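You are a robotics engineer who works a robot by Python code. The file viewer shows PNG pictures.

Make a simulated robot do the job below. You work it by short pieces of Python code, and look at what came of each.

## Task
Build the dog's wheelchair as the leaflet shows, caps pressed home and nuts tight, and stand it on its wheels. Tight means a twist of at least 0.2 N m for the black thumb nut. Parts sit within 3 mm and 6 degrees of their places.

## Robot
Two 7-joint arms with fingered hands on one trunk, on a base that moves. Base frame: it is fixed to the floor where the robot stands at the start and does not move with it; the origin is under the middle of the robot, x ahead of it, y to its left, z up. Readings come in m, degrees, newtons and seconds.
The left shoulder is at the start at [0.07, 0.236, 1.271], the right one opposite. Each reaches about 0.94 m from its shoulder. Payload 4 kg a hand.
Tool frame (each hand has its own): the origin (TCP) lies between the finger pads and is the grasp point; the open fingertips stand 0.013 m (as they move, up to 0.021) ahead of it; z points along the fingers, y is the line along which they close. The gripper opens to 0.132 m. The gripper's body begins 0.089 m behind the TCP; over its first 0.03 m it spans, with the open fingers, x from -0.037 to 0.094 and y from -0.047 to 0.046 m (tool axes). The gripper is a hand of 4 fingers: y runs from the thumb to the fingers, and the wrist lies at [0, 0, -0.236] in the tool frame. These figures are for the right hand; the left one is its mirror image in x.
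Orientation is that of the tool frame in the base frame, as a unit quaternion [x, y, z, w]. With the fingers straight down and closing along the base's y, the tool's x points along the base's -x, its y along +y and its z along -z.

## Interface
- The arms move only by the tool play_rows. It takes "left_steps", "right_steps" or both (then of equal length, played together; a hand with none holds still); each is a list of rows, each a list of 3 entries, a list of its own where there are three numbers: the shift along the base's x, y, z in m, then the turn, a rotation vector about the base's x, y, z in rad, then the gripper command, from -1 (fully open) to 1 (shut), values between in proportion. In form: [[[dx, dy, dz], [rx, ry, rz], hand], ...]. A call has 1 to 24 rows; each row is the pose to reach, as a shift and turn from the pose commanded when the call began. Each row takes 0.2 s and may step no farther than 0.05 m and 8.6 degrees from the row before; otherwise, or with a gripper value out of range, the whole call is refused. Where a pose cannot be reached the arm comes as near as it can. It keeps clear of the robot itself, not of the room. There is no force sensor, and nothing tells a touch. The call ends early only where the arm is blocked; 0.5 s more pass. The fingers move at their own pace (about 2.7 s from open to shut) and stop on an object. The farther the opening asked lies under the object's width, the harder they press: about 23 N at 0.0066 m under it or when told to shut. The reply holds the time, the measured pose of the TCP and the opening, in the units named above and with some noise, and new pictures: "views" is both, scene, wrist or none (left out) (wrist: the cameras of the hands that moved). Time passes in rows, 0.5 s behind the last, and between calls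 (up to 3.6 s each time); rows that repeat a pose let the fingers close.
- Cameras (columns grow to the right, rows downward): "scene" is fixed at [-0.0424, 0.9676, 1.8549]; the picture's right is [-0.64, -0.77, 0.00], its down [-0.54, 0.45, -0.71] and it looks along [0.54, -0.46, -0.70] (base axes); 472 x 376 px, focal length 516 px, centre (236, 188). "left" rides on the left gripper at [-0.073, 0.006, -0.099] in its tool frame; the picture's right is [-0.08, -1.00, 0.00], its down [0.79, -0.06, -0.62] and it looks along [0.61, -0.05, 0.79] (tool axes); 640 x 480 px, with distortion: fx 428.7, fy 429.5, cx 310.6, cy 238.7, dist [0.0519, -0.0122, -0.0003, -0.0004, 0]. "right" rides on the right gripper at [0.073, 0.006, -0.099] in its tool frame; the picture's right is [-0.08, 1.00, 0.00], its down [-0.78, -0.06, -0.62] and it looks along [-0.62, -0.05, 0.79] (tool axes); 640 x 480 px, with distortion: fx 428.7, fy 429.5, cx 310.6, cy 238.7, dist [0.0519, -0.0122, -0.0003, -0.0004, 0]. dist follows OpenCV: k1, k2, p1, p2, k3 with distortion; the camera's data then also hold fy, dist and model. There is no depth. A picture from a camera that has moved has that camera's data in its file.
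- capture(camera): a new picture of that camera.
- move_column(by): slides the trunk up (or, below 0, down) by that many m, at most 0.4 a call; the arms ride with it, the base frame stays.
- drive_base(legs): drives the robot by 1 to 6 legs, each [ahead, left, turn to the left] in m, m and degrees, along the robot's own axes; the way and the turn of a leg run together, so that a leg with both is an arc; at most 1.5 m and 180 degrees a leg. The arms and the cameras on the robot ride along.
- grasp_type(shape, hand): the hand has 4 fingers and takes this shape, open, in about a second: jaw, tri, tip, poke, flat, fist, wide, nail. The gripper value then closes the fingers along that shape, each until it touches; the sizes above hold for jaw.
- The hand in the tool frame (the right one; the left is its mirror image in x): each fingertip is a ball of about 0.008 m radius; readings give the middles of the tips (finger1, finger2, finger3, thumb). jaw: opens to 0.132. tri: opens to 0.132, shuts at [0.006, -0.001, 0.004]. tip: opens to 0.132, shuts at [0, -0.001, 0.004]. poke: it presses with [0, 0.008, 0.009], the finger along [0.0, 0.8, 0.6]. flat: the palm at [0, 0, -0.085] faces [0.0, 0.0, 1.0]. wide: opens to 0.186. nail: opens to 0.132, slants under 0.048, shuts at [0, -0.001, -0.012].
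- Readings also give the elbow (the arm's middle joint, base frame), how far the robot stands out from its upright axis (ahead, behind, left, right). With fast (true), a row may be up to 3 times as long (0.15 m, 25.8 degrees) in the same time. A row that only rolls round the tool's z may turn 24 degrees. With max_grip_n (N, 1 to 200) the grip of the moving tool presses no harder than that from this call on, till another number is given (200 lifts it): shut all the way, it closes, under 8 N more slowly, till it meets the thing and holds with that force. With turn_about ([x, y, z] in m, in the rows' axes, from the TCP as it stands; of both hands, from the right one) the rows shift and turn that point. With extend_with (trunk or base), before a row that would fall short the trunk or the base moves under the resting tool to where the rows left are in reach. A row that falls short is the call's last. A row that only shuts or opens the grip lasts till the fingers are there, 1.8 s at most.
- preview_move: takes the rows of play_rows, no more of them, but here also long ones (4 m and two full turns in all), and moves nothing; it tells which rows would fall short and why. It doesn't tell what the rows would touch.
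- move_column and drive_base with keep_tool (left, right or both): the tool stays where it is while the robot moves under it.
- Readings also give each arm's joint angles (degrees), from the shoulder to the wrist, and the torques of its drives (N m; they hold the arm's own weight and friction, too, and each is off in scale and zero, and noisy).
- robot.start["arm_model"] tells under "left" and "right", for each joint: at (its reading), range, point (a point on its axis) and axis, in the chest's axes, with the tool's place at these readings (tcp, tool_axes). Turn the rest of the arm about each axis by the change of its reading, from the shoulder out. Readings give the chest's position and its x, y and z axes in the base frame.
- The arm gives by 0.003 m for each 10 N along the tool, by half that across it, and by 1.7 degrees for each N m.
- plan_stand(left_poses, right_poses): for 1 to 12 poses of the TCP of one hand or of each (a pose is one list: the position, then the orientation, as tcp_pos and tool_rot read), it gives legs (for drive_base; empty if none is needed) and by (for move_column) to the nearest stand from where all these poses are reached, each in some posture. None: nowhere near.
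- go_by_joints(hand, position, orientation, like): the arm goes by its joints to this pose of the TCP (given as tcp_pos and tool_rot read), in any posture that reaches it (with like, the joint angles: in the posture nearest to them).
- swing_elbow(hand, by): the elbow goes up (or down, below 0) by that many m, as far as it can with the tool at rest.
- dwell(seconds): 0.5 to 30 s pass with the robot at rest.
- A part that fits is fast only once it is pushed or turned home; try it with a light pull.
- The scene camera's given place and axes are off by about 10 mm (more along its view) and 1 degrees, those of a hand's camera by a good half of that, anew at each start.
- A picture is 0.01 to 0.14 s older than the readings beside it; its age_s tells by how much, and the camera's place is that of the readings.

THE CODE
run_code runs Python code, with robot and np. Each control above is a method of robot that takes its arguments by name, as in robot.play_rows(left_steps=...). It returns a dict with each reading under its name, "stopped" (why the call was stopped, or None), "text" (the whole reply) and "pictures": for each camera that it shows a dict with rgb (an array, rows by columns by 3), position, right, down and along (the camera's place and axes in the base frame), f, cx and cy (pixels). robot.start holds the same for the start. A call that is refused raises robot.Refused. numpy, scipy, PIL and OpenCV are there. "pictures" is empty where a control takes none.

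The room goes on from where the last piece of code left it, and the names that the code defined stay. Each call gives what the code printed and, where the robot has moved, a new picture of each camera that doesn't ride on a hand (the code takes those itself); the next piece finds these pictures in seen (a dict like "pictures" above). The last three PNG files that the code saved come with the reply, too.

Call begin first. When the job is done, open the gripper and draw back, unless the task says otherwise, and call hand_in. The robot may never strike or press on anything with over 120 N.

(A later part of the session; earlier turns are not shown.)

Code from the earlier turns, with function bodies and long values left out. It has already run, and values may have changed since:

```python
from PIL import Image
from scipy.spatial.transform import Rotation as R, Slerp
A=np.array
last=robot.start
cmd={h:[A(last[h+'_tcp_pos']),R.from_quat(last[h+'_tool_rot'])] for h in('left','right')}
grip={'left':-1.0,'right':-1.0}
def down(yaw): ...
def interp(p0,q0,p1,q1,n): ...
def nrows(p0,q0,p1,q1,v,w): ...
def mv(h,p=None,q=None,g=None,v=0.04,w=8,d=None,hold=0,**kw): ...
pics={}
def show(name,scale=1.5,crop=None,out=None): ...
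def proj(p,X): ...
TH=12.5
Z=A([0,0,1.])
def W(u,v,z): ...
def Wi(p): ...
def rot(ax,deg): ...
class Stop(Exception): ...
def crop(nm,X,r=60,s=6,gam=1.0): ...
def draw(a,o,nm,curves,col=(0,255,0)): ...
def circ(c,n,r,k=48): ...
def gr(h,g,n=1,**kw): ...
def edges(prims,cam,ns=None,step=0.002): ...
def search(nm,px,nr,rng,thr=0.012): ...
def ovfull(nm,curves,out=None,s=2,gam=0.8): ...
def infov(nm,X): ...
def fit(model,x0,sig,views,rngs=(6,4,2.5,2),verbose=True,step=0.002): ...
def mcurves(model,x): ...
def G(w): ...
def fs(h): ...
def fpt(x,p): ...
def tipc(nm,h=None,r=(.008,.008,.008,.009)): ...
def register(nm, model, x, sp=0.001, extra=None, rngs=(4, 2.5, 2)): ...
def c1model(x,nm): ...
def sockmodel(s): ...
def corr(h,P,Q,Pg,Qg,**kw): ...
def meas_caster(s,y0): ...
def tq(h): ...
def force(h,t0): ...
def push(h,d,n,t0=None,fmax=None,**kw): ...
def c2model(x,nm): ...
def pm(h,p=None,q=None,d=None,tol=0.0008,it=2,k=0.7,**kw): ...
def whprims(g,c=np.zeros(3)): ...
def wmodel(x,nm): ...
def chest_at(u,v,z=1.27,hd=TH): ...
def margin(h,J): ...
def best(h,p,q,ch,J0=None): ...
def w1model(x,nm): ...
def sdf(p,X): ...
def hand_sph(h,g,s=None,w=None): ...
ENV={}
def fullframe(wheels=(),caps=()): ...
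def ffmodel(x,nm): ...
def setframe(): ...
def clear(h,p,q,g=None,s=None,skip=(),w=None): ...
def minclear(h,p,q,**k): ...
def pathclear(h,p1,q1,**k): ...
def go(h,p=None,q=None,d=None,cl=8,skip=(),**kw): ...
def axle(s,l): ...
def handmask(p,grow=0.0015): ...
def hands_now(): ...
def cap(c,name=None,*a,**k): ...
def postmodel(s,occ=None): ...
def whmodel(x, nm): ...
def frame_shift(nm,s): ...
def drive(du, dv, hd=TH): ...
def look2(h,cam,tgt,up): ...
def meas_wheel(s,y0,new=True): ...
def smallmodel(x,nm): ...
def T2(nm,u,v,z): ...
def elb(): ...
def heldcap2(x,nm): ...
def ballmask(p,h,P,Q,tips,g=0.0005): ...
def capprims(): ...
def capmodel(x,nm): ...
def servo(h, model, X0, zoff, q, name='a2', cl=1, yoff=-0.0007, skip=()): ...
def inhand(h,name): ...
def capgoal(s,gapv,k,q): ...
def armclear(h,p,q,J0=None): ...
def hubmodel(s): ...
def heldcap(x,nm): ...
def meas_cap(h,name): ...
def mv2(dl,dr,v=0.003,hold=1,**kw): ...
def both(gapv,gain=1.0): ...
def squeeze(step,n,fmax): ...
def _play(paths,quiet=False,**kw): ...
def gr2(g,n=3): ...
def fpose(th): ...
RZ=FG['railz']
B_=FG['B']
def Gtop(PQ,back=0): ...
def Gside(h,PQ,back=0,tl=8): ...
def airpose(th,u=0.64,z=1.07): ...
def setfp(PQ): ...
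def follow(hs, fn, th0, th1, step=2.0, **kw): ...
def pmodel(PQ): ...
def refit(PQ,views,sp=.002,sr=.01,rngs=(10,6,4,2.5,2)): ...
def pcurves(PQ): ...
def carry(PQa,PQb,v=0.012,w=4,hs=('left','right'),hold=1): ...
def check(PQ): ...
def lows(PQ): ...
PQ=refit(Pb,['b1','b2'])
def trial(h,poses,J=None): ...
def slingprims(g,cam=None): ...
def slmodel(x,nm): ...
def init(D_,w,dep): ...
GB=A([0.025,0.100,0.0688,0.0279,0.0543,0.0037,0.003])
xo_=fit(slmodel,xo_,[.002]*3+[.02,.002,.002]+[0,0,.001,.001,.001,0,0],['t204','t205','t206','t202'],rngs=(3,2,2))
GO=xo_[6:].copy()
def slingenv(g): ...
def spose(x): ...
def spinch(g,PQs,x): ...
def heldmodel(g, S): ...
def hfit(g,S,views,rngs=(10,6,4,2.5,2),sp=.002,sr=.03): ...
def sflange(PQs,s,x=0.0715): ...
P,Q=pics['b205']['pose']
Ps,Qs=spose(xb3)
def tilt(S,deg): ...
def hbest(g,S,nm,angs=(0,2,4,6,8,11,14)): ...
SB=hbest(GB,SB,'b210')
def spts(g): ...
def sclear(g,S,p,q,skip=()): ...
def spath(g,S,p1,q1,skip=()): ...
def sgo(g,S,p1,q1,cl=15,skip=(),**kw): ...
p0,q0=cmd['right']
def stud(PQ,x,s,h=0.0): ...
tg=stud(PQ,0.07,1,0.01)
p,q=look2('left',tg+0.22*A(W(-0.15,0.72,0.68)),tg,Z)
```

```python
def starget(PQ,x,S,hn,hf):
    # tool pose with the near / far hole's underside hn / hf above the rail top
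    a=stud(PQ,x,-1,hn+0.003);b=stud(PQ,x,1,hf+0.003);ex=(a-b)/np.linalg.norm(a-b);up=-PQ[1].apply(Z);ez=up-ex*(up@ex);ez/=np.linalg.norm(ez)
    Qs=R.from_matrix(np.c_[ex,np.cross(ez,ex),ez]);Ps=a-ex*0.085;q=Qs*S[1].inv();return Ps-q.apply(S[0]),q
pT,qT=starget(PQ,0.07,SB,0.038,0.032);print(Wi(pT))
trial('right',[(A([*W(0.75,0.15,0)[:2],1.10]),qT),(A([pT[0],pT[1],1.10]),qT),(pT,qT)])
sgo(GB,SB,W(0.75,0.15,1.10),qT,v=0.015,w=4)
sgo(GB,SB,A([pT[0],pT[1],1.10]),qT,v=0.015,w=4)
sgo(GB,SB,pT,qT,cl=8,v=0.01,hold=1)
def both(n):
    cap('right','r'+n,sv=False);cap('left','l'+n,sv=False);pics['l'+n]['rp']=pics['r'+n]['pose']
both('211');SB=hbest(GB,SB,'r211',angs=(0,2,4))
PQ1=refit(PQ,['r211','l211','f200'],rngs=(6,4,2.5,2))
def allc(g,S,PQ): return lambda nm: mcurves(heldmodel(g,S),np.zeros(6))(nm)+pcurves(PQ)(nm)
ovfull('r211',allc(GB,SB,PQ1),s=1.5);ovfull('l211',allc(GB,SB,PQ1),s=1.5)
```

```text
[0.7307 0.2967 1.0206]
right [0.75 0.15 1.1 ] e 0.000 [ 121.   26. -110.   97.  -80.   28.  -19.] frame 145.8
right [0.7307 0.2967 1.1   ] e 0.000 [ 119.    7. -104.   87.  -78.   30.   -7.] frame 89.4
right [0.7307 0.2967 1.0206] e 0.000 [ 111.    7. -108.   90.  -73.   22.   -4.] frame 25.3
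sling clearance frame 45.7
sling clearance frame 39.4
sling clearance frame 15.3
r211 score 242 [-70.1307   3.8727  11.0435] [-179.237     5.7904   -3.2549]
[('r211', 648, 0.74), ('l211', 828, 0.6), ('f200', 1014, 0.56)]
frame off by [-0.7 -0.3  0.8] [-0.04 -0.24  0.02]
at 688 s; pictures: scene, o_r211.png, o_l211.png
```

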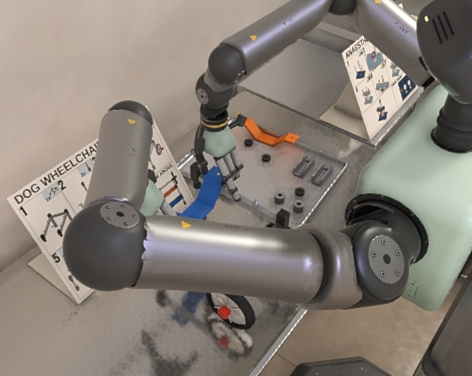

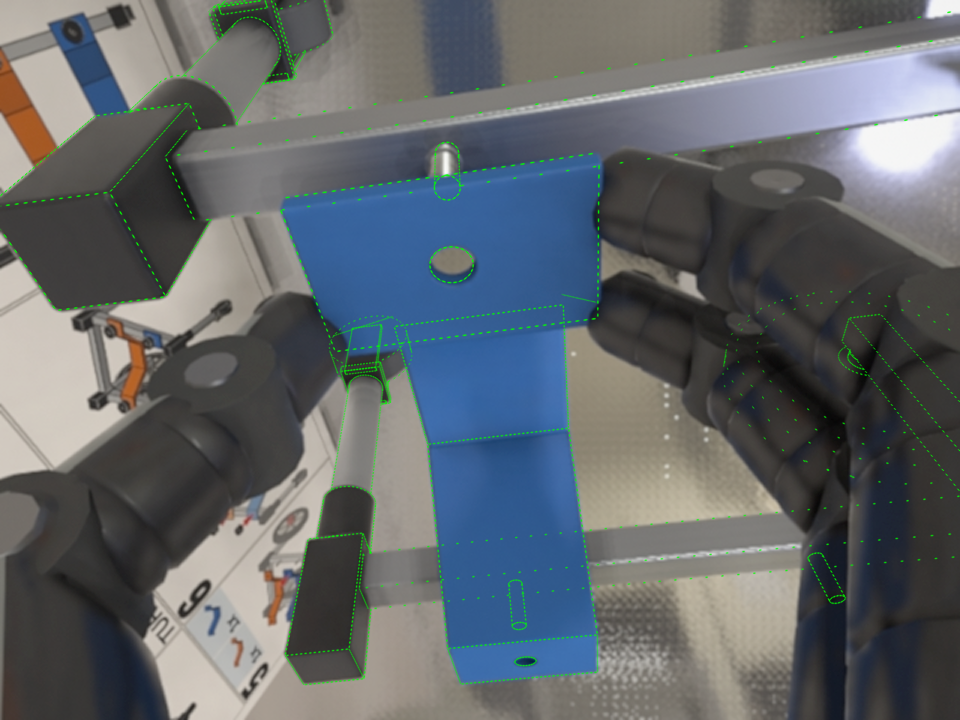

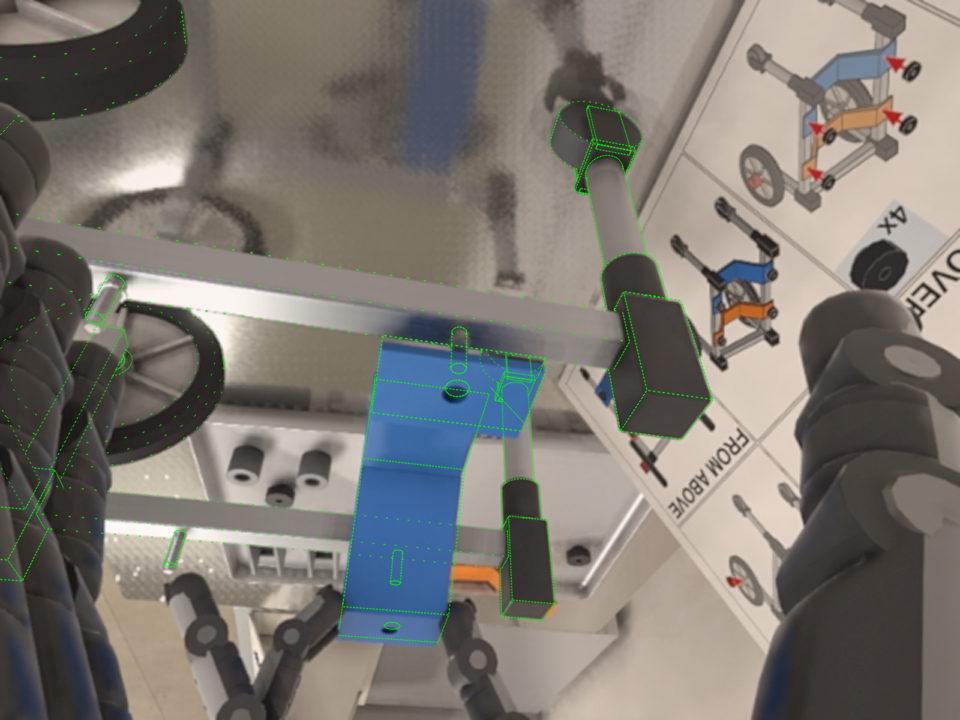

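```python
PQ=PQ1;setfp(PQ)
def holes(g,S,PQ,x,n,pr=True):
    res={}
    for c in 'rl':
        nm=c+n
        y=fit(pmodel(PQ),np.zeros(6),[.001]*3+[.003]*3,[nm],rngs=(4,2.5,2),step=0.003,verbose=False);PQc=pmodel(PQ)(y,None)[1:]
        m=heldmodel(g,S);y2=fit(m,np.zeros(6),[.001]*3+[.015]*3,[nm],rngs=(6,4,2.5,2),verbose=False);_,Ps,Qs=m(y2,nm)
        e=[Wi(Ps+Qs.apply([s*0.085,0,-0.003])-stud(PQc,x,-s)) for s in(1,-1)];res[c]=(e,PQc,(Ps,Qs))
        if pr: print(nm,'near',(e[0]*1000).round(1),'far',(e[1]*1000).round(1),'frame shift',(y[:3]*1000).round(1),'roll',Qs.as_euler('ZYX',degrees=True).round(1))
    return res
res=holes(GB,SB,PQ,0.07,'211')
def sstep(g,S,PQ,x,res,hn,hf,k=1.0,**kw):
    # shift and turn so that the holes come over the studs at the heights asked
    en=res['r'][0][0].copy();ef=(res['l'][0][1]*0.65+res['r'][0][1]*0.35);Ps,Qs=res['r'][2]
    a=Ps+Qs.apply([0.085,0,-0.003]);dn=A([-en[0]*k,-(0.7*en[1]+0.3*ef[1])*k,hn-en[2]]);df=A([-ef[0]*k,0,hf-ef[2]])
    ax=Qs.apply([-1,0,0]);w=np.cross(ax,W(*(df-dn)))/0.17;dq=R.from_rotvec(w)
    p,q=cmd['right'];p1=a+W(*dn)+dq.apply(p-a);print('move',(Wi(p1-p)*1000).round(1),np.degrees(Wi(w)).round(2))
    mv('right',p1,dq*q,v=0.003,w=1,hold=1,**kw)
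sstep(GB,SB,PQ,0.07,res,0.026,0.022)
both('212');SB=hfit(GB,SB,['r212'],rngs=(6,4,2.5,2));res=holes(GB,SB,PQ,0.07,'212')
```

```text
r211 near [-1.   3.  36.7] far [-1.6  2.6 25.4] frame shift [ 0.7  0.5 -0.9] roll [-76.7  -3.8   0.2]
l211 near [-1.3  2.6 38.4] far [-2.   2.1 26.2] frame shift [ 0.2 -1.  -0.5] roll [-76.9  -4.2   0.4]
move [  1.   -3.1 -10.2] [ 2.35  0.01 -0.31]
[('r212', 283, 0.24)]
held change [-0.2 -0.2  0.5] [-0.2  -0.23 -0.07] sd [0.2 0.2 0.5 2.6 2.5 1.3]
r212 near [ 1.1 -0.4 25.3] far [ 0.2 -0.4 21. ] frame shift [ 1.5  0.2 -0.5] roll [-76.7  -1.5   0.4]
l212 near [ 0.6 -0.6 27.5] far [-0.5 -0.7 22.3] frame shift [ 0.1 -1.1 -0.4] roll [-76.8  -1.8   0.8]
at 689 s; pictures: scene
```

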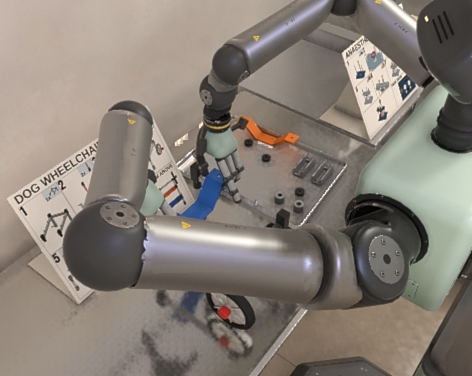

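```python
sstep(GB,SB,PQ,0.07,res,0.0205,0.0185,k=0.7)
both('213');SB=hfit(GB,SB,['r213'],rngs=(6,4,2.5,2));res=holes(GB,SB,PQ,0.07,'213')
def hview(g,x,res,n,out='hv'):
    ims=[]
    for c,s in(('r',-1),('l',1),('r',1)):
        nm=c+n;e,PQc,(Ps,Qs)=res[c];a,o=crop(nm,stud(PQc,x,s,0.014),45,5,0.8)
        cv=[circ(stud(PQc,x,s,0.0166),Z,0.0025),circ(Ps+Qs.apply([-s*0.085,0,0]),Qs.apply(Z),g[5])]
        b=a.copy();draw(b,o,nm,cv);ims.append(np.vstack([a,b]))
    Image.fromarray(np.hstack(ims)).save(out+'.png')
hview(GB,0.07,res,'213')
```

```text
move [-0.7  0.2 -4.7] [ 0.51 -0.   -0.3 ]
[('r213', 287, 0.23)]
held change [ 0.1  0.1 -0.3] [-0.05 -0.72 -0.07] sd [0.2 0.2 0.5 2.5 2.4 1.2]
r213 near [ 1.  -0.5 20. ] far [ 1.  -0.5 20.2] frame shift [ 0.4 -0.1 -0.3] roll [-76.9  -0.    0.2]
l213 near [ 0.6 -1.3 22. ] far [ 1.  -1.3 20.5] frame shift [ 0.  -1.1 -0.5] roll [-77.3  -0.6   0.3]
at 690 s; pictures: scene, hv.png
```

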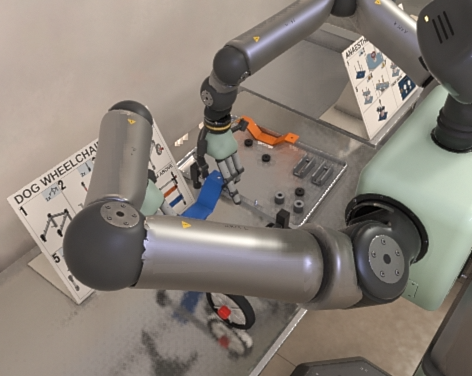

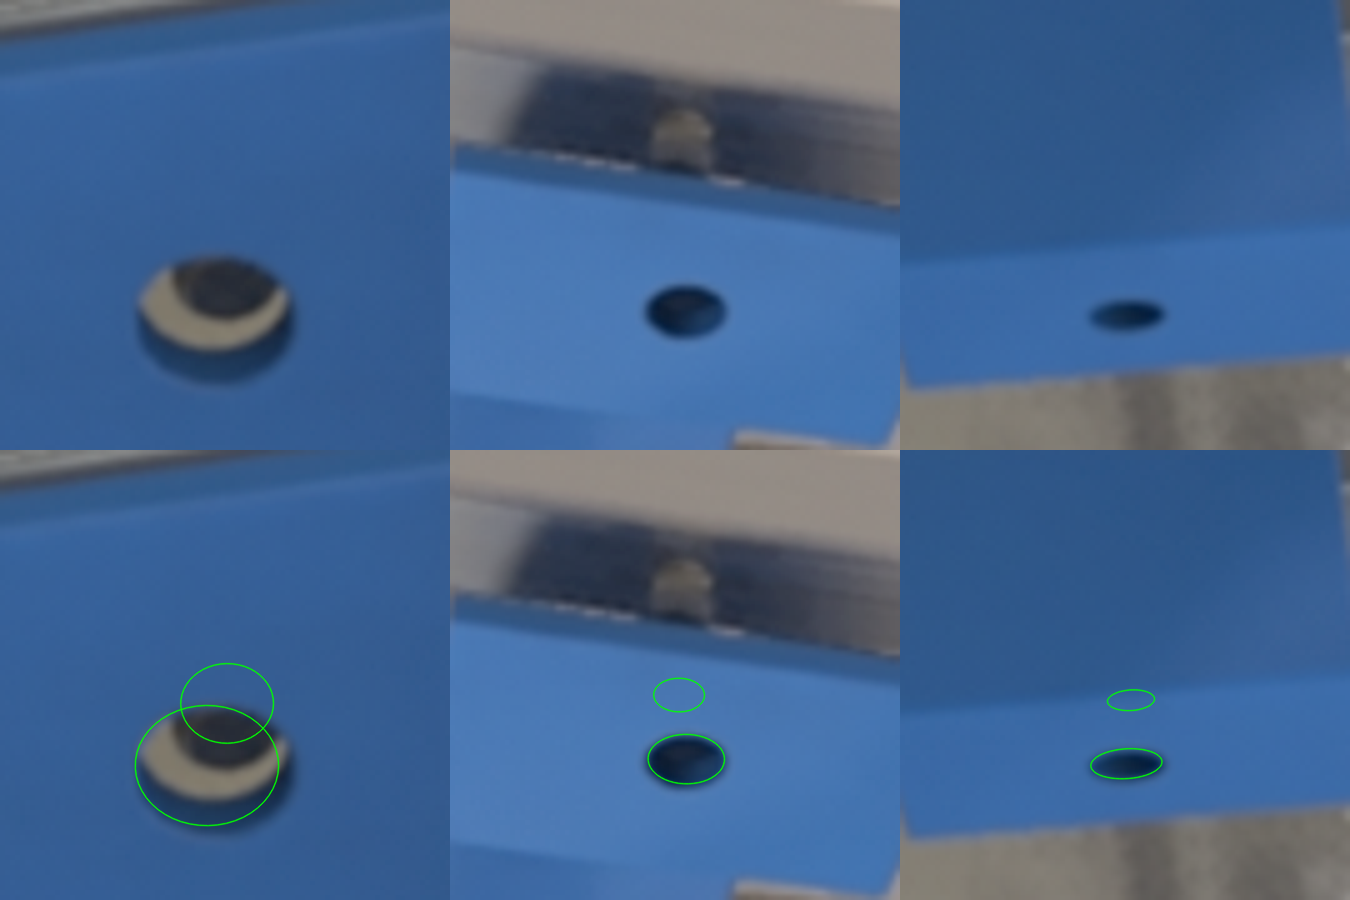

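```python
GB[5]=0.004;GO[5]=0.004
mv('right',d=W(-0.0009,0.0005,-0.001),v=0.002,hold=1)
both('214');SB=hfit(GB,SB,['r214'],rngs=(6,4,2.5,2));res=holes(GB,SB,PQ,0.07,'214');hview(GB,0.07,res,'214','hv1')
mv('right',d=W(0,0,-0.004),v=0.002,hold=1)
both('215');SB=hfit(GB,SB,['r215'],rngs=(6,4,2.5,2));res=holes(GB,SB,PQ,0.07,'215');hview(GB,0.07,res,'215','hv2')
```

```text
[('r214', 284, 0.25)]
held change [-0.2 -0.2  0.5] [ 0.03  0.92 -0.  ] sd [0.3 0.2 0.5 2.8 2.6 1.4]
r214 near [ 0.4  0.7 19.5] far [ 0.2  0.6 16.8] frame shift [ 1.1 -0.4 -0. ] roll [-76.9  -1.    0.1]
l214 near [-0.2 -0.1 21.9] far [-0.1 -0.1 17.7] frame shift [-0.  -1.  -0.5] roll [-77.1  -1.5   0.5]
[('r215', 291, 0.28)]
held change [-0.   0.4 -0.2] [ 0.16 -0.08  0.12] sd [0.3 0.2 0.6 2.6 2.8 1.3]
r215 near [-0.7  0.5 15.9] far [-0.4  0.4 13.3] frame shift [ 0.4 -0.1  0.1] roll [-77.   -1.    0.3]
l215 near [-1.1  0.4 18.5] far [-1.1  0.4 15. ] frame shift [ 0.  -0.9 -0.5] roll [-77.1  -1.3   0.6]
at 691 s; pictures: scene, hv1.png, hv2.png
```

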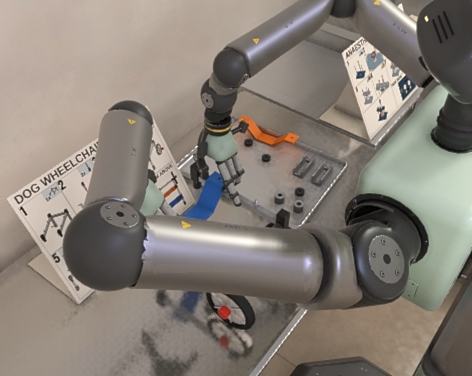

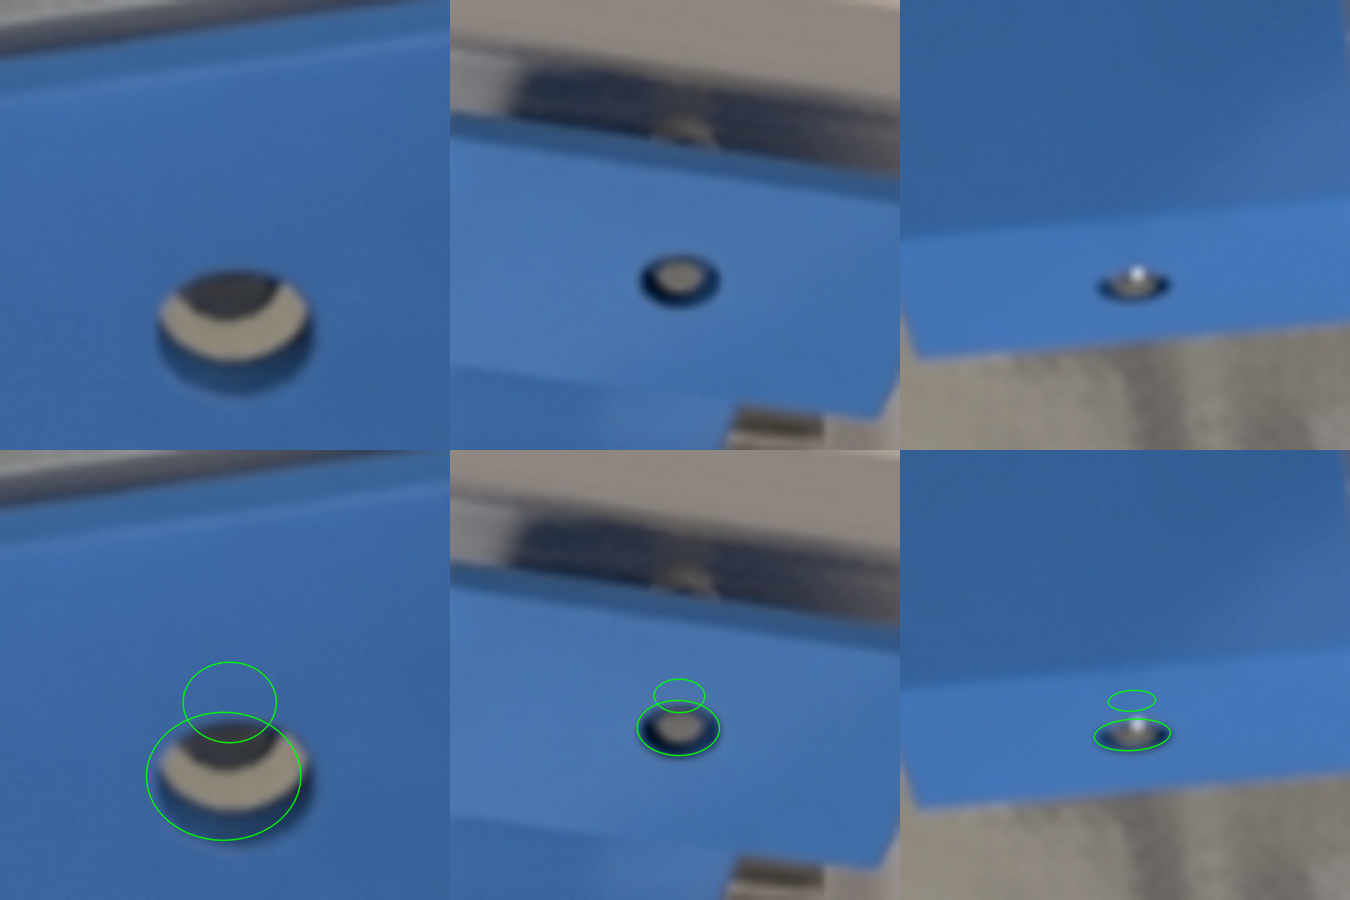

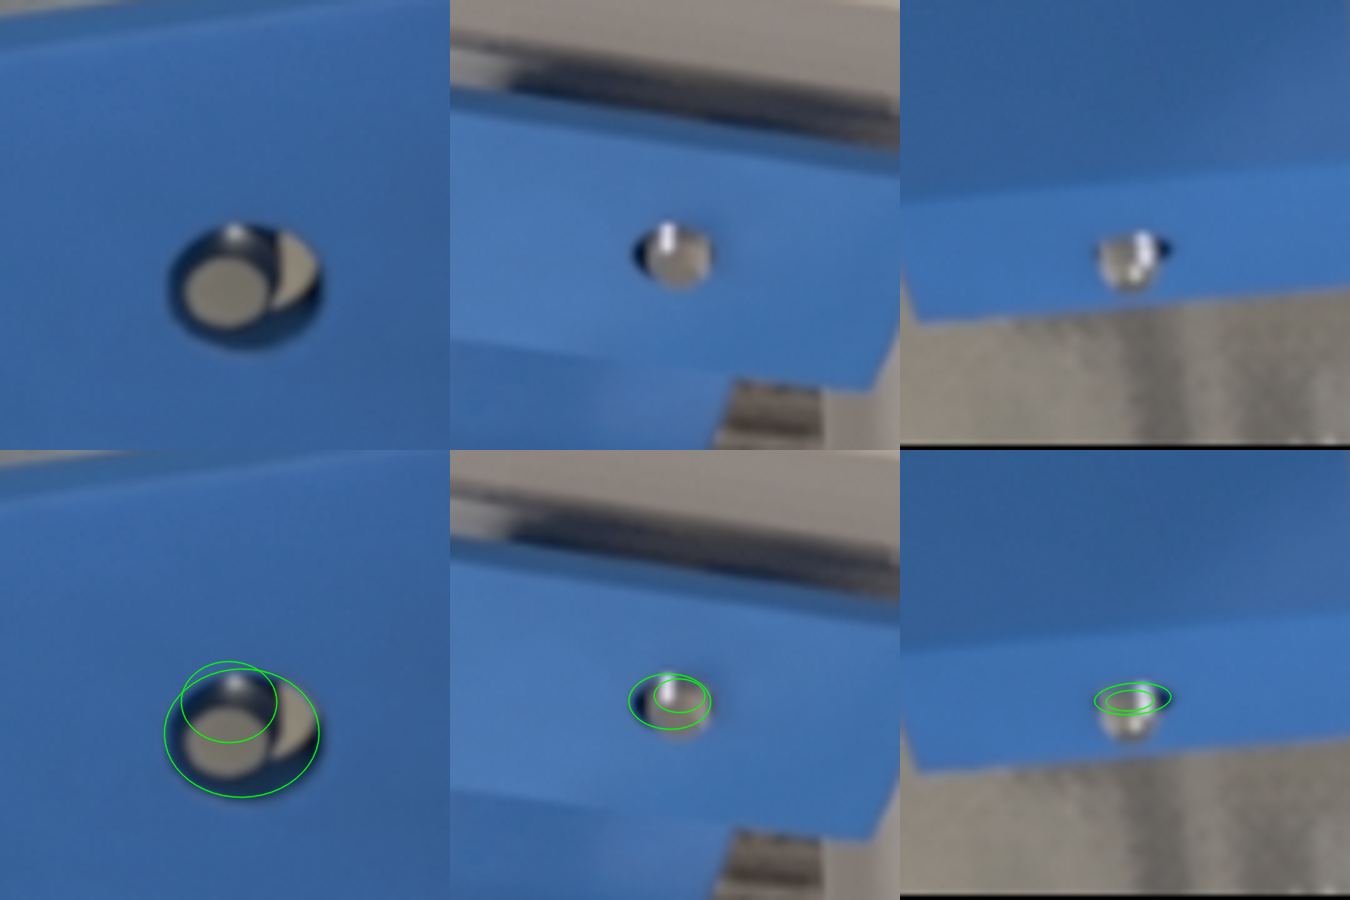

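```python
sstep(GB,SB,PQ,0.07,res,0.0115,0.004,k=0.6)
both('216');SB=hfit(GB,SB,['r216'],rngs=(8,6,4,2.5,2));res=holes(GB,SB,PQ,0.07,'216');hview(GB,0.07,res,'216','hv1')
P,Q=pics['r216']['pose'];print('tip bottoms over rail',[(round((P+Q.apply(t))[2]-0.008-stud(PQ,.07,-1)[2],4)) for t in A(last['right_fingertips'])])
```

```text
move [ 0.4 -0.1 -4.9] [-2.   -0.02 -0.04]
[('r216', 287, 0.27)]
held change [-0.1 -0.2 -0.1] [-0.04  0.17 -0.32] sd [0.3 0.2 0.5 2.8 2.6 1.3]
r216 near [ 0.5  0.3 11.2] far [-0.4  0.   2.2] frame shift [ 0.2 -1.1  0.3] roll [-76.8  -3.    0.4]
l216 near [-0.2 -0.5 13.5] far [-0.7 -0.8  3.4] frame shift [ 0.4 -1.  -0.2] roll [-77.   -3.5   0.5]
tip bottoms over rail [np.float64(0.0032), np.float64(0.0058), np.float64(0.0131), np.float64(0.007)]
at 692 s; pictures: scene, hv1.png
```

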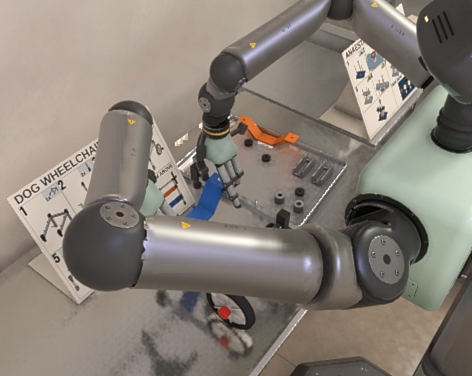

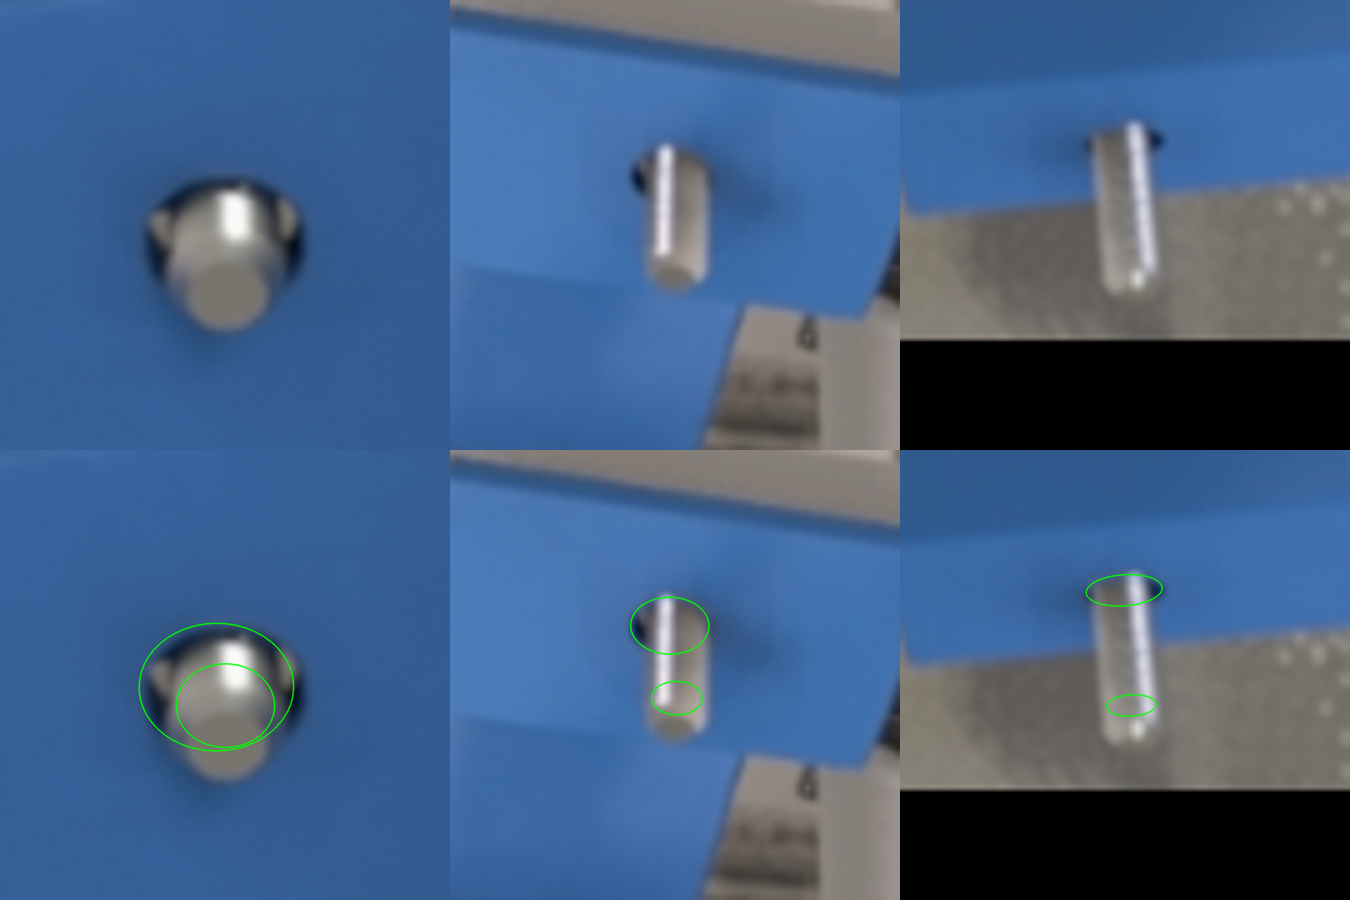

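```python
mv('right',d=-Z*0.002,v=0.002,hold=1)
print(minclear('right',*cmd['right'],g=G(0.062)))
print(gr('right',G(0.061),n=2))
both('217');ovfull('r217',pcurves(PQ),s=1.2);show('l217',1.5)
```

```text
('frame', np.float64(2.1))
0.0603
at 695 s; pictures: scene, o_r217.png, l217.png
```

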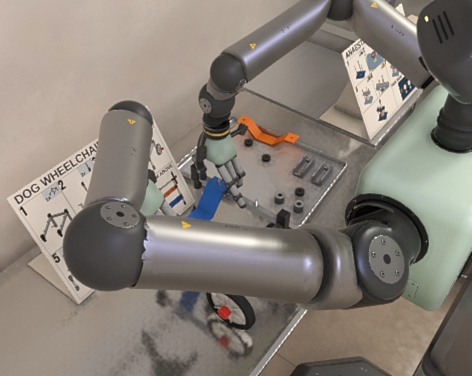

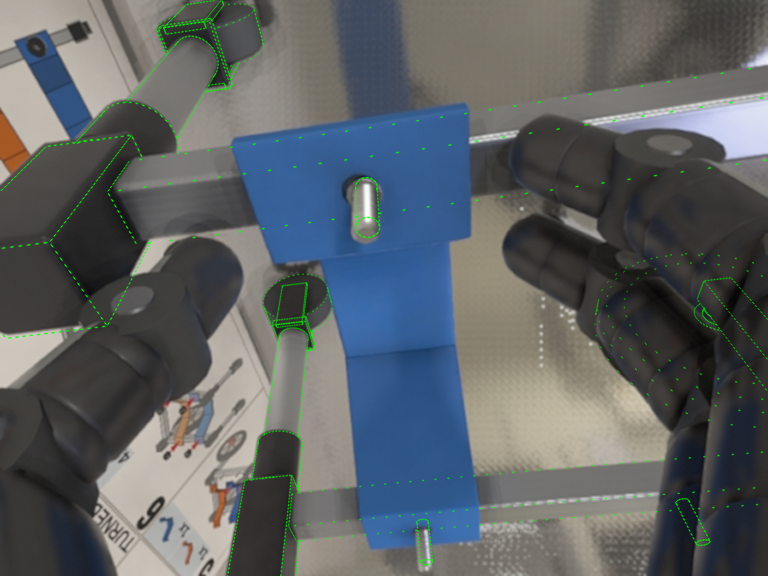

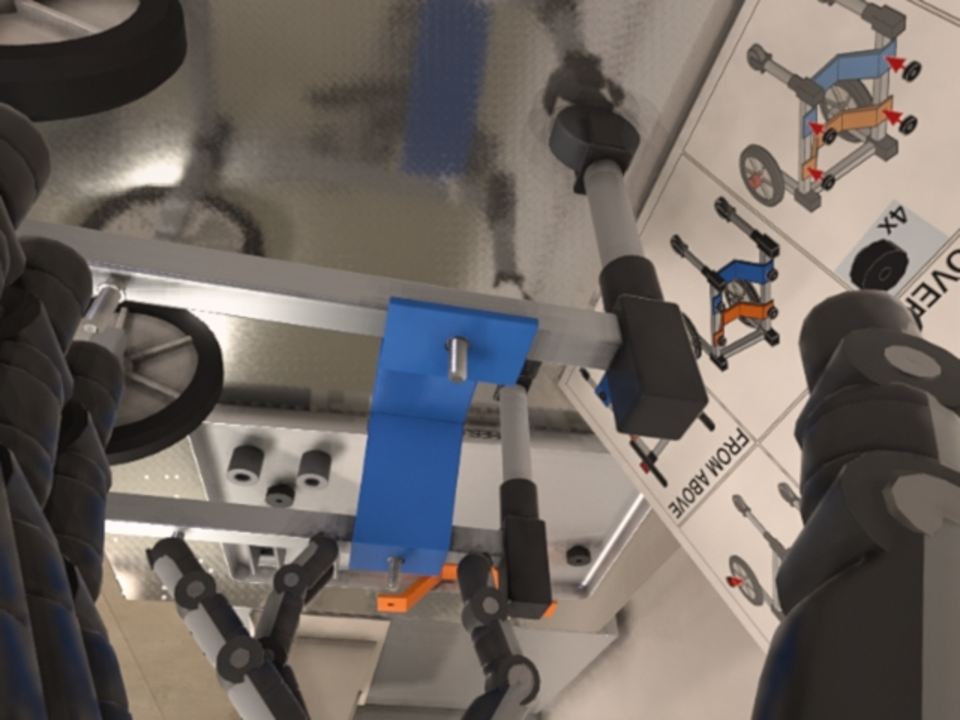

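```python
mv('right',d=Z*0.03,v=0.01);mv('right',d=Z*0.06,v=0.03)
def onframe(PQ,x): 
    Qs=PQ[1]*R.from_matrix(np.c_[[0,-1,0],[-1,0,0],[0,0,-1]]);return (stud(PQ,x,-1,0.003)+stud(PQ,x,1,0.003))/2,Qs
ENV['blue']=(slingenv(GB),*onframe(PQ,0.07))
pO,qO=sflange(spose(xo_),-1);print(Wi(pO))
gr('right',G(0.054))
print({k:round(v*1000,1) for k,v in clear('right',pO,qO).items() if v<0.04})
trial('right',[(W(0.74,0.1,1.08),down(140+TH)),(pO+Z*0.12,qO),(pO,qO)])
go('right',W(0.74,0.1,1.08),down(140+TH),cl=30)
go('right',pO+Z*0.12,qO,cl=30)
pm('right',pO+Z*0.03,qO,cl=10,it=1)
cap('right','o200',sv=False)
xo_[6:]=GO
xo2=fit(slmodel,xo_,[.002,.002,.0005,.01,.001,.001]+[0]*7,['o200'],rngs=(8,5,3,2));print(xo2[:6],xo_[:6])
ovfull('o200',mcurves(slmodel,xo2),s=1.5)
```

```text
[ 0.7816 -0.1142  0.8528]
{'table': np.float64(38.3), 'tray': np.float64(18.7), 'orange': np.float64(8.0), 'nut1': np.float64(37.0)}
right [0.74 0.1  1.08] e 0.000 [ 124.   31. -117.  103.  -76.   26.   18.] frame 69.8
right [ 0.7816 -0.1142  0.9728] e 0.000 [ 115.   49. -128.   87.  -72.   17.   29.] orange 110.2
right [ 0.7816 -0.1142  0.8528] e 0.000 [ 101.   47. -130.   82.  -59.   11.   29.] orange 8.0
right at [ 0.7815 -0.1147  0.8823] err [-0.1 -0.5 -0.6] [-0.09 -0.07  0.03] J [103.3, 49.1, -125.8, 84.4, -64.9, 10.7, 28.3]
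[('o200', 374, 0.32)]
[ 0.8528 -0.1059  0.849   0.1269  0.0005 -0.0025] [ 0.8526 -0.1054  0.8499  0.1225  0.0005 -0.0028]
at 704 s; pictures: scene, o_o200.png
```

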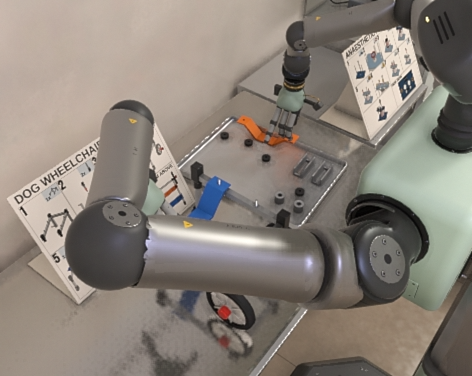

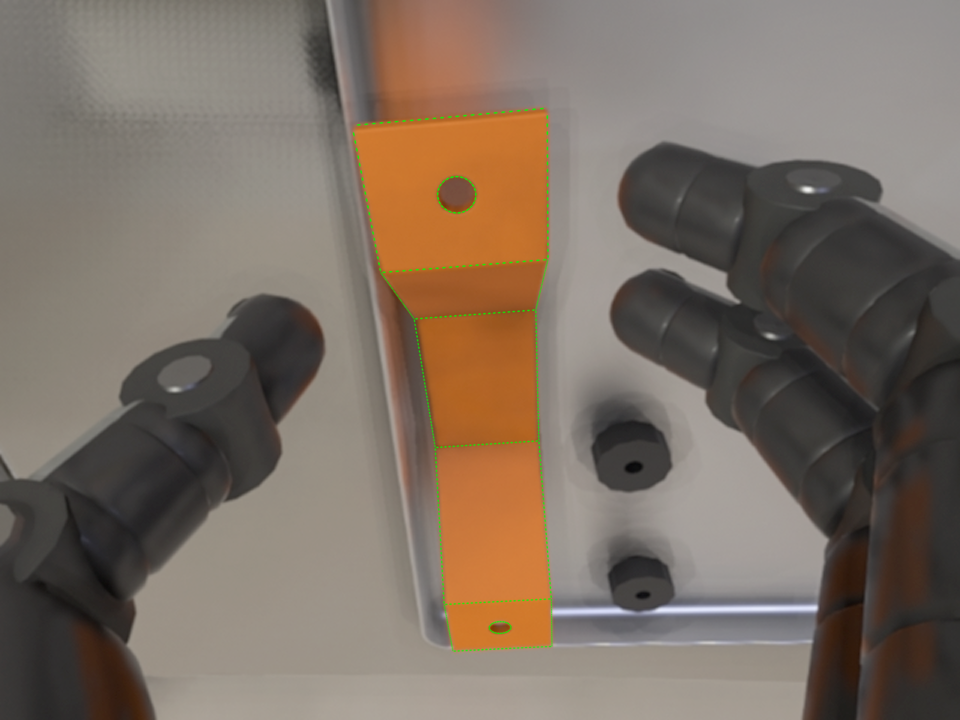

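```python
xo2[2]=0.8496;xo2[5]=0
pO,qO=sflange(spose(xo2),-1)
pm('right',pO,qO,cl=3,v=0.01,tol=0.0006)
cap('right','o201',sv=False)
xo3=fit(slmodel,xo2,[.002,.002,.0005,.01,.001,.001]+[0]*7,['o201'],rngs=(8,5,3,2));print(xo3[:6])
P,Q=pics['o201']['pose'];Ps,Qs=spose(xo3);Qs=Qs*rot(Z,180);SO=(Q.inv().apply(Ps-P),Q.inv()*Qs);print(SO[0]*1000,SO[1].as_euler('xyz',degrees=True))
gr('right',G(0.042));print(gr('right',G(0.024),n=2));print(A(last['right_fingertips'])*1000)
cap('right','o202',sv=False);SO=hfit(GO,SO,['o202'],rngs=(20,14,10,6,4,2.5,2))
mv('right',d=Z*0.02,v=0.004,hold=1)
cap('right','o203',sv=False);SO=hbest(GO,SO,'o203')
ovfull('o203',mcurves(heldmodel(GO,SO),np.zeros(6)),s=1.5)
```

```text
right at [ 0.7823 -0.1147  0.8541] err [0.4 0.3 1.4] [ 0.02 -0.03  0.13] J [99.6, 48.2, -125.8, 82.3, -62.1, 9.8, 27.2]
[('o201', 338, 0.37)]
[ 0.853  -0.1054  0.8496  0.1235  0.0005 -0.0004]
[-71.3711   0.063    4.5481] [-179.9858    0.0105    0.3267]
0.0336
[[ 23.3  23.1   4.7]
 [ -0.8  24.6   4.4]
 [-22.9  77.8   3.8]
 [ -0.2 -25.9   3.7]]
[('o202', 300, 0.29)]
held change [-1.  -0.8 -0.6] [ 0.45 -0.26 -4.24] sd [0.2 0.1 0.4 3.4 2.5 1.1]
o203 score 257 [-72.1776   4.6785   7.9716] [-179.0971    2.9088   -4.075 ]
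at 712 s; pictures: scene, o_o203.png
```

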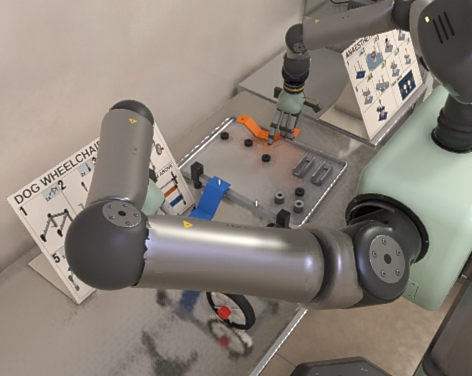

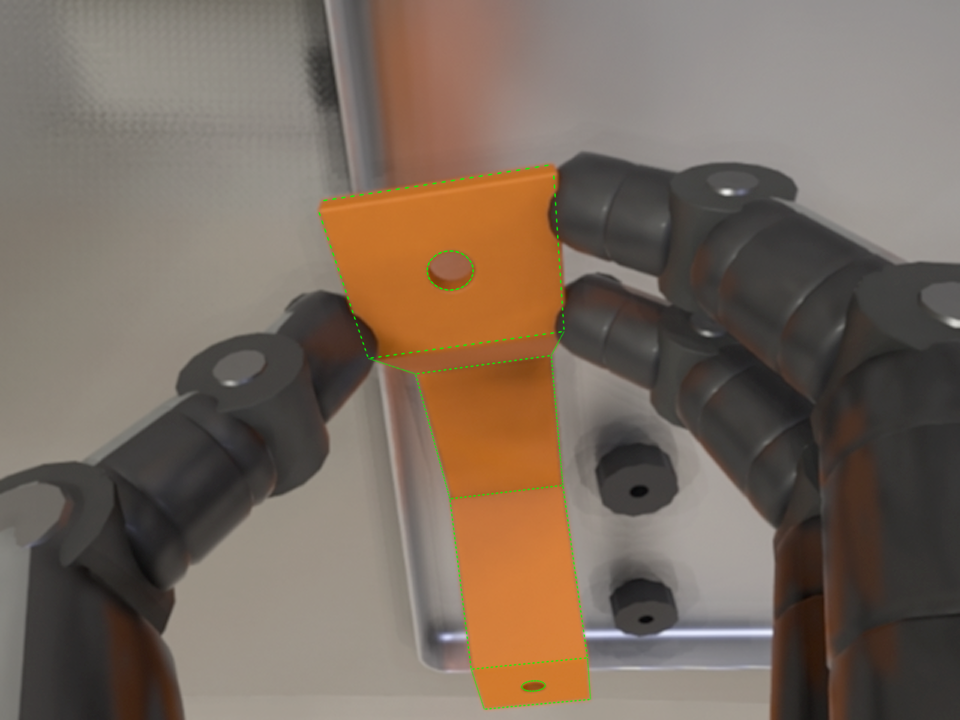

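```python
del ENV['orange']
p0,q0=cmd['right'];sgo(GO,SO,A([p0[0],p0[1],1.09]),q0,cl=5,v=0.02)
tg=stud(PQ,0.18,1,0.01);p,q=look2('left',tg+0.22*A(W(0.10,0.72,0.68)),tg,Z);print(Wi(p))
go('left',p,q,cl=20,hold=1)
cap('left','f201',sv=False);PQ=refit(PQ,['f201'],sp=0.001,sr=0.003,rngs=(6,4,2.5,2));setfp(PQ);ENV['blue']=(slingenv(GB),*onframe(PQ,0.07))
pT,qT=starget(PQ,0.18,SO,0.040,0.036);print(Wi(pT))
trial('right',[(W(0.68,0.10,1.09),qT),(A([pT[0],pT[1],1.09]),qT),(pT,qT)])
sgo(GO,SO,W(0.68,0.10,1.09),qT,v=0.015,w=4)
sgo(GO,SO,A([pT[0],pT[1],1.09]),qT,v=0.015,w=4)
sgo(GO,SO,pT,qT,cl=8,v=0.01,hold=1)
both('220');SO=hbest(GO,SO,'r220',angs=(0,2,4))
res=holes(GO,SO,PQ,0.18,'220')
ovfull('r220',allc(GO,SO,PQ),s=1.5);ovfull('l220',allc(GO,SO,PQ),s=1.5)
```

```text
sling clearance tray 10.2
[0.6287 0.5225 1.0504]
[('f201', 1203, 0.52)]
frame off by [ 0.1 -0.9 -0.2] [-0.03  0.12 -0.08]
[0.6194 0.2928 1.0244]
right [0.68 0.1  1.09] e 0.000 [ 134.   35. -123.  117.  -68.   30.   -9.] frame 164.8
right [0.6194 0.2928 1.09  ] e 0.000 [ 129.   10. -108.  114.  -63.   31.   19.] frame 84.2
right [0.6194 0.2928 1.0244] e 0.000 [ 122.    8. -112.  115.  -60.   22.   20.] frame 24.3
sling clearance frame 87.3
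sling clearance frame 48.4
sling clearance frame 19.4
r220 score 261 [-72.1148   5.4098   9.1395] [-179.1149    4.0038   -4.417 ]
r220 near [-1.3 -0.2 42.7] far [-2.5 -0.4 35.1] frame shift [ 0.8  0.5 -0.2] roll [-76.8  -2.6  -0.1]
l220 near [-0.7 -1.7 44.5] far [-2.4 -1.9 35.8] frame shift [-0.7  0.3  0.4] roll [-76.6  -3.    0.2]
at 726 s; pictures: scene, o_r220.png, o_l220.png
```

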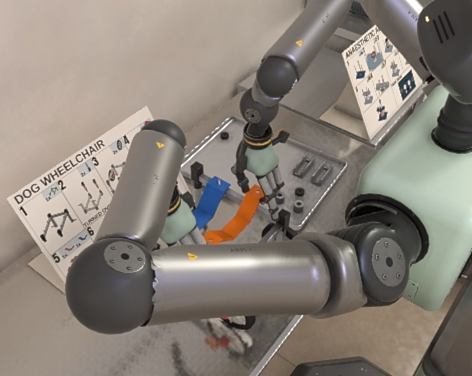

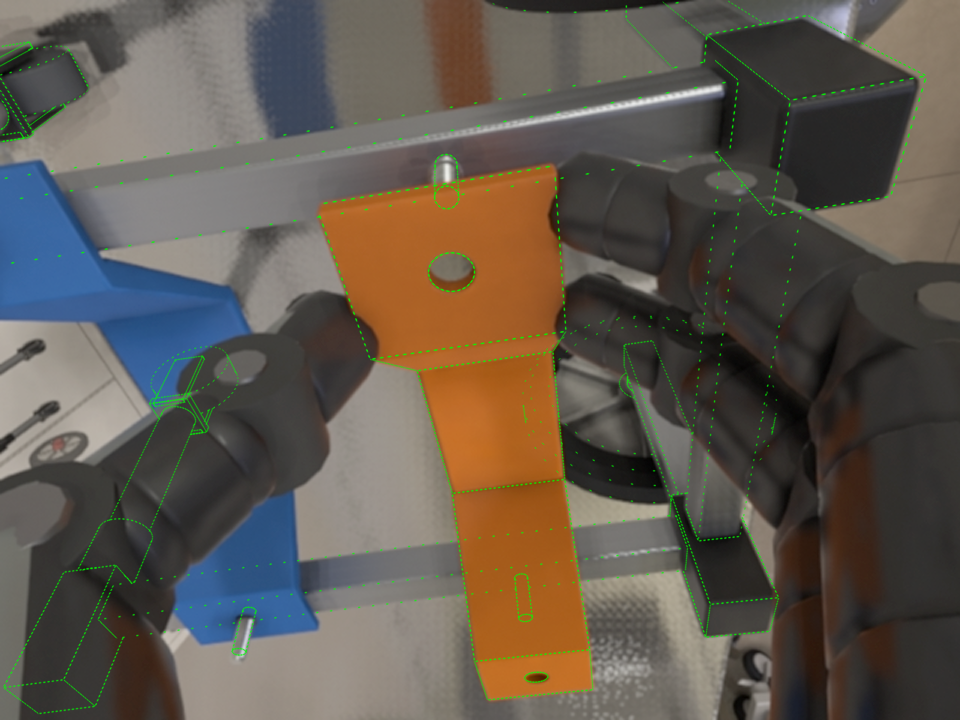

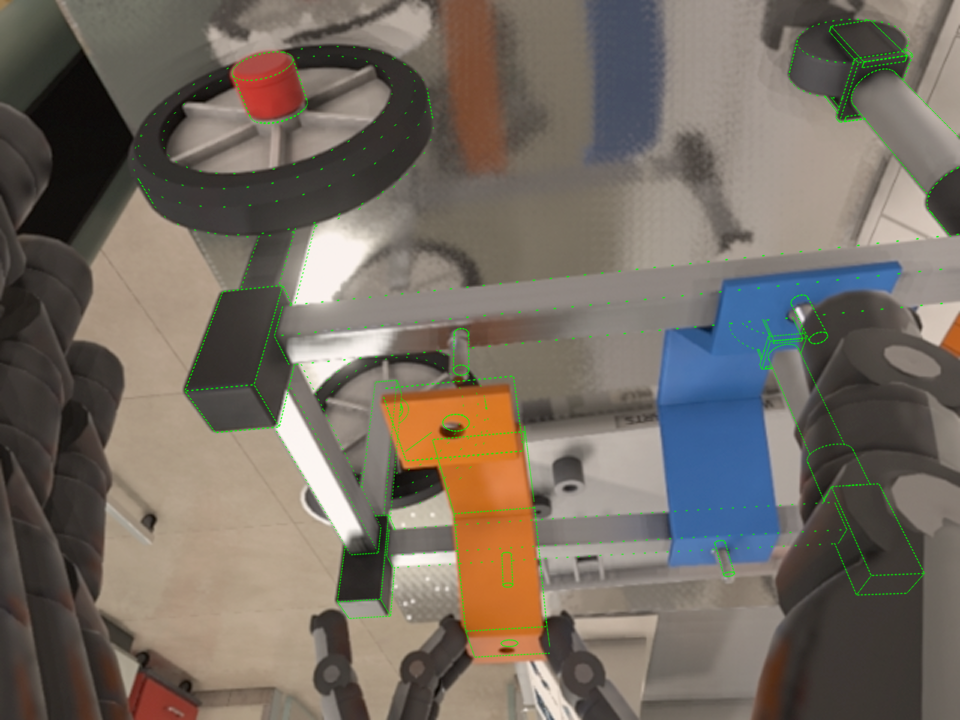

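```python
sstep(GO,SO,PQ,0.18,res,0.027,0.024,k=0.8)
both('221');SO=hfit(GO,SO,['r221'],rngs=(6,4,2.5,2));res=holes(GO,SO,PQ,0.18,'221')
sstep(GO,SO,PQ,0.18,res,0.0225,0.0215,k=0.6)
both('222');SO=hfit(GO,SO,['r222'],rngs=(6,4,2.5,2));res=holes(GO,SO,PQ,0.18,'222');hview(GO,0.18,res,'222','hv1')
```

```text
move [  1.1   0.3 -15.4] [ 1.39  0.   -0.3 ]
[('r221', 324, 0.49)]
held change [ 0.6 -0.  -0.7] [ 0.1   0.1  -0.11] sd [0.3 0.2 0.5 3.5 2.5 1.3]
r221 near [-0.5 -0.6 25.9] far [-1.8 -0.7 21.7] frame shift [ 1.  -0.  -0.1] roll [-76.8  -1.4   0.5]
l221 near [-0.  -1.9 27. ] far [-1.8 -2.  22. ] frame shift [-0.8  0.2  0.3] roll [-76.6  -1.7   0.8]
move [ 0.4  0.4 -3.1] [ 1.    0.01 -0.25]
[('r222', 327, 0.48)]
held change [ 0.1  0.1 -0.2] [0.09 0.14 0.  ] sd [0.2 0.1 0.4 3.4 2.3 1.2]
r222 near [-0.1  0.2 23.6] far [-0.1  0.2 21.6] frame shift [ 1.  -0.3  0.6] roll [-77.2  -0.6   0.3]
l222 near [ 0.3 -0.8 24.4] far [ 0.1 -0.9 21.8] frame shift [-0.8  0.2  0.2] roll [-77.1  -0.9   0.5]
at 728 s; pictures: scene, hv1.png
```

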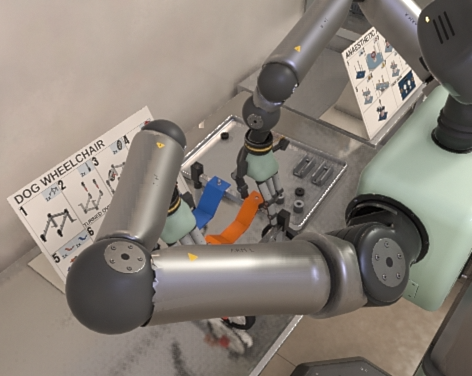

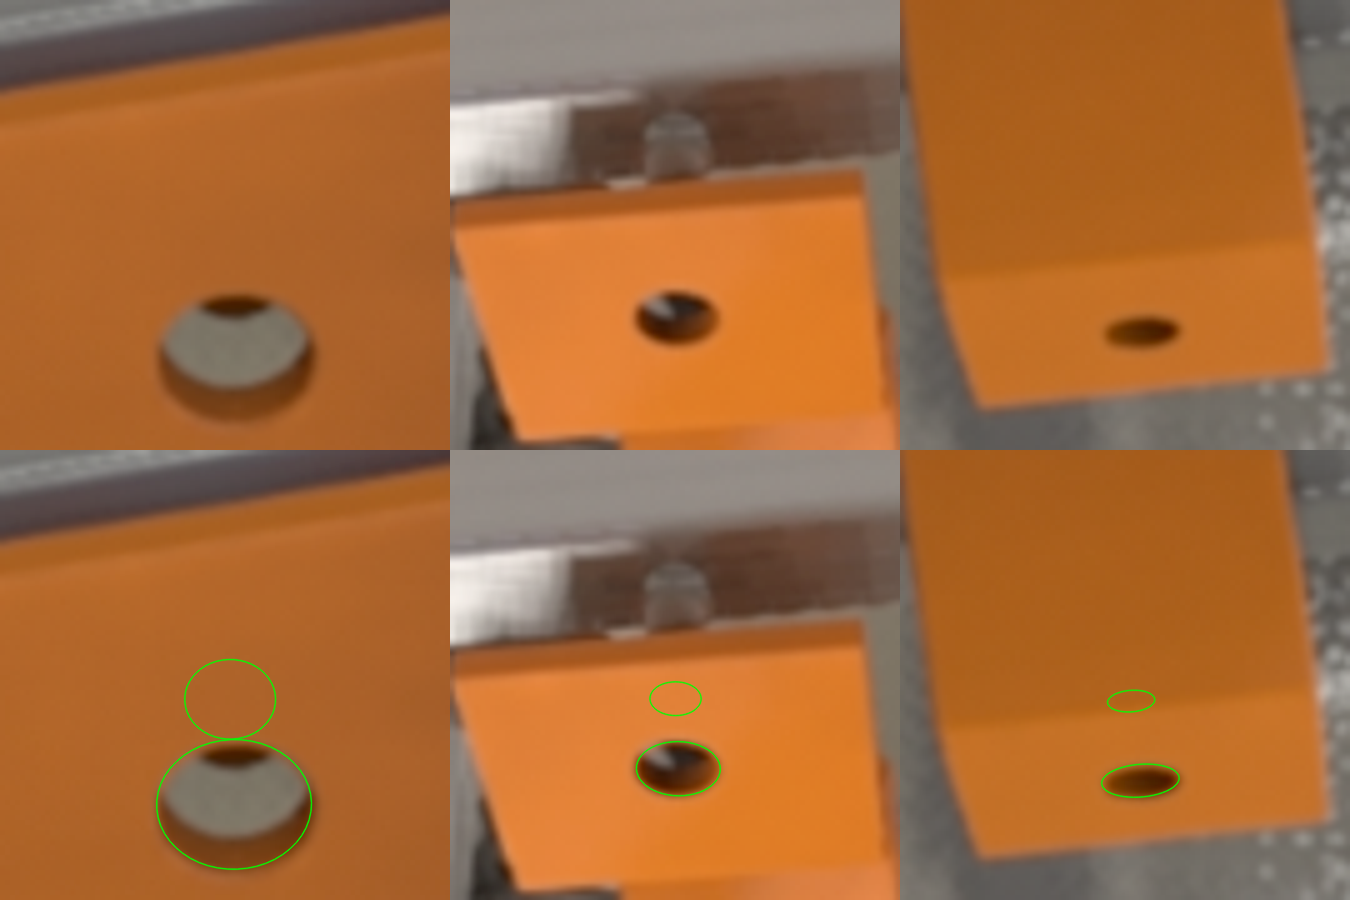

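```python
mv('right',d=W(0,0,-0.007),v=0.002,hold=1)
both('223');SO=hfit(GO,SO,['r223'],rngs=(6,4,2.5,2));res=holes(GO,SO,PQ,0.18,'223');hview(GO,0.18,res,'223','hv1')
```

```text
[('r223', 322, 0.42)]
held change [-0.2 -0.   0.1] [-0.1   0.09  0.01] sd [0.3 0.1 0.5 3.3 2.4 1.2]
r223 near [ 0.   1.2 16.6] far [-0.1  1.2 14.7] frame shift [ 0.7 -0.1  0. ] roll [-77.2  -0.7   0.3]
l223 near [ 0.2  0.1 17.7] far [ 0.   0.1 15.4] frame shift [-0.6  0.4  0.3] roll [-77.1  -0.8   0.5]
at 730 s; pictures: scene, hv1.png
```

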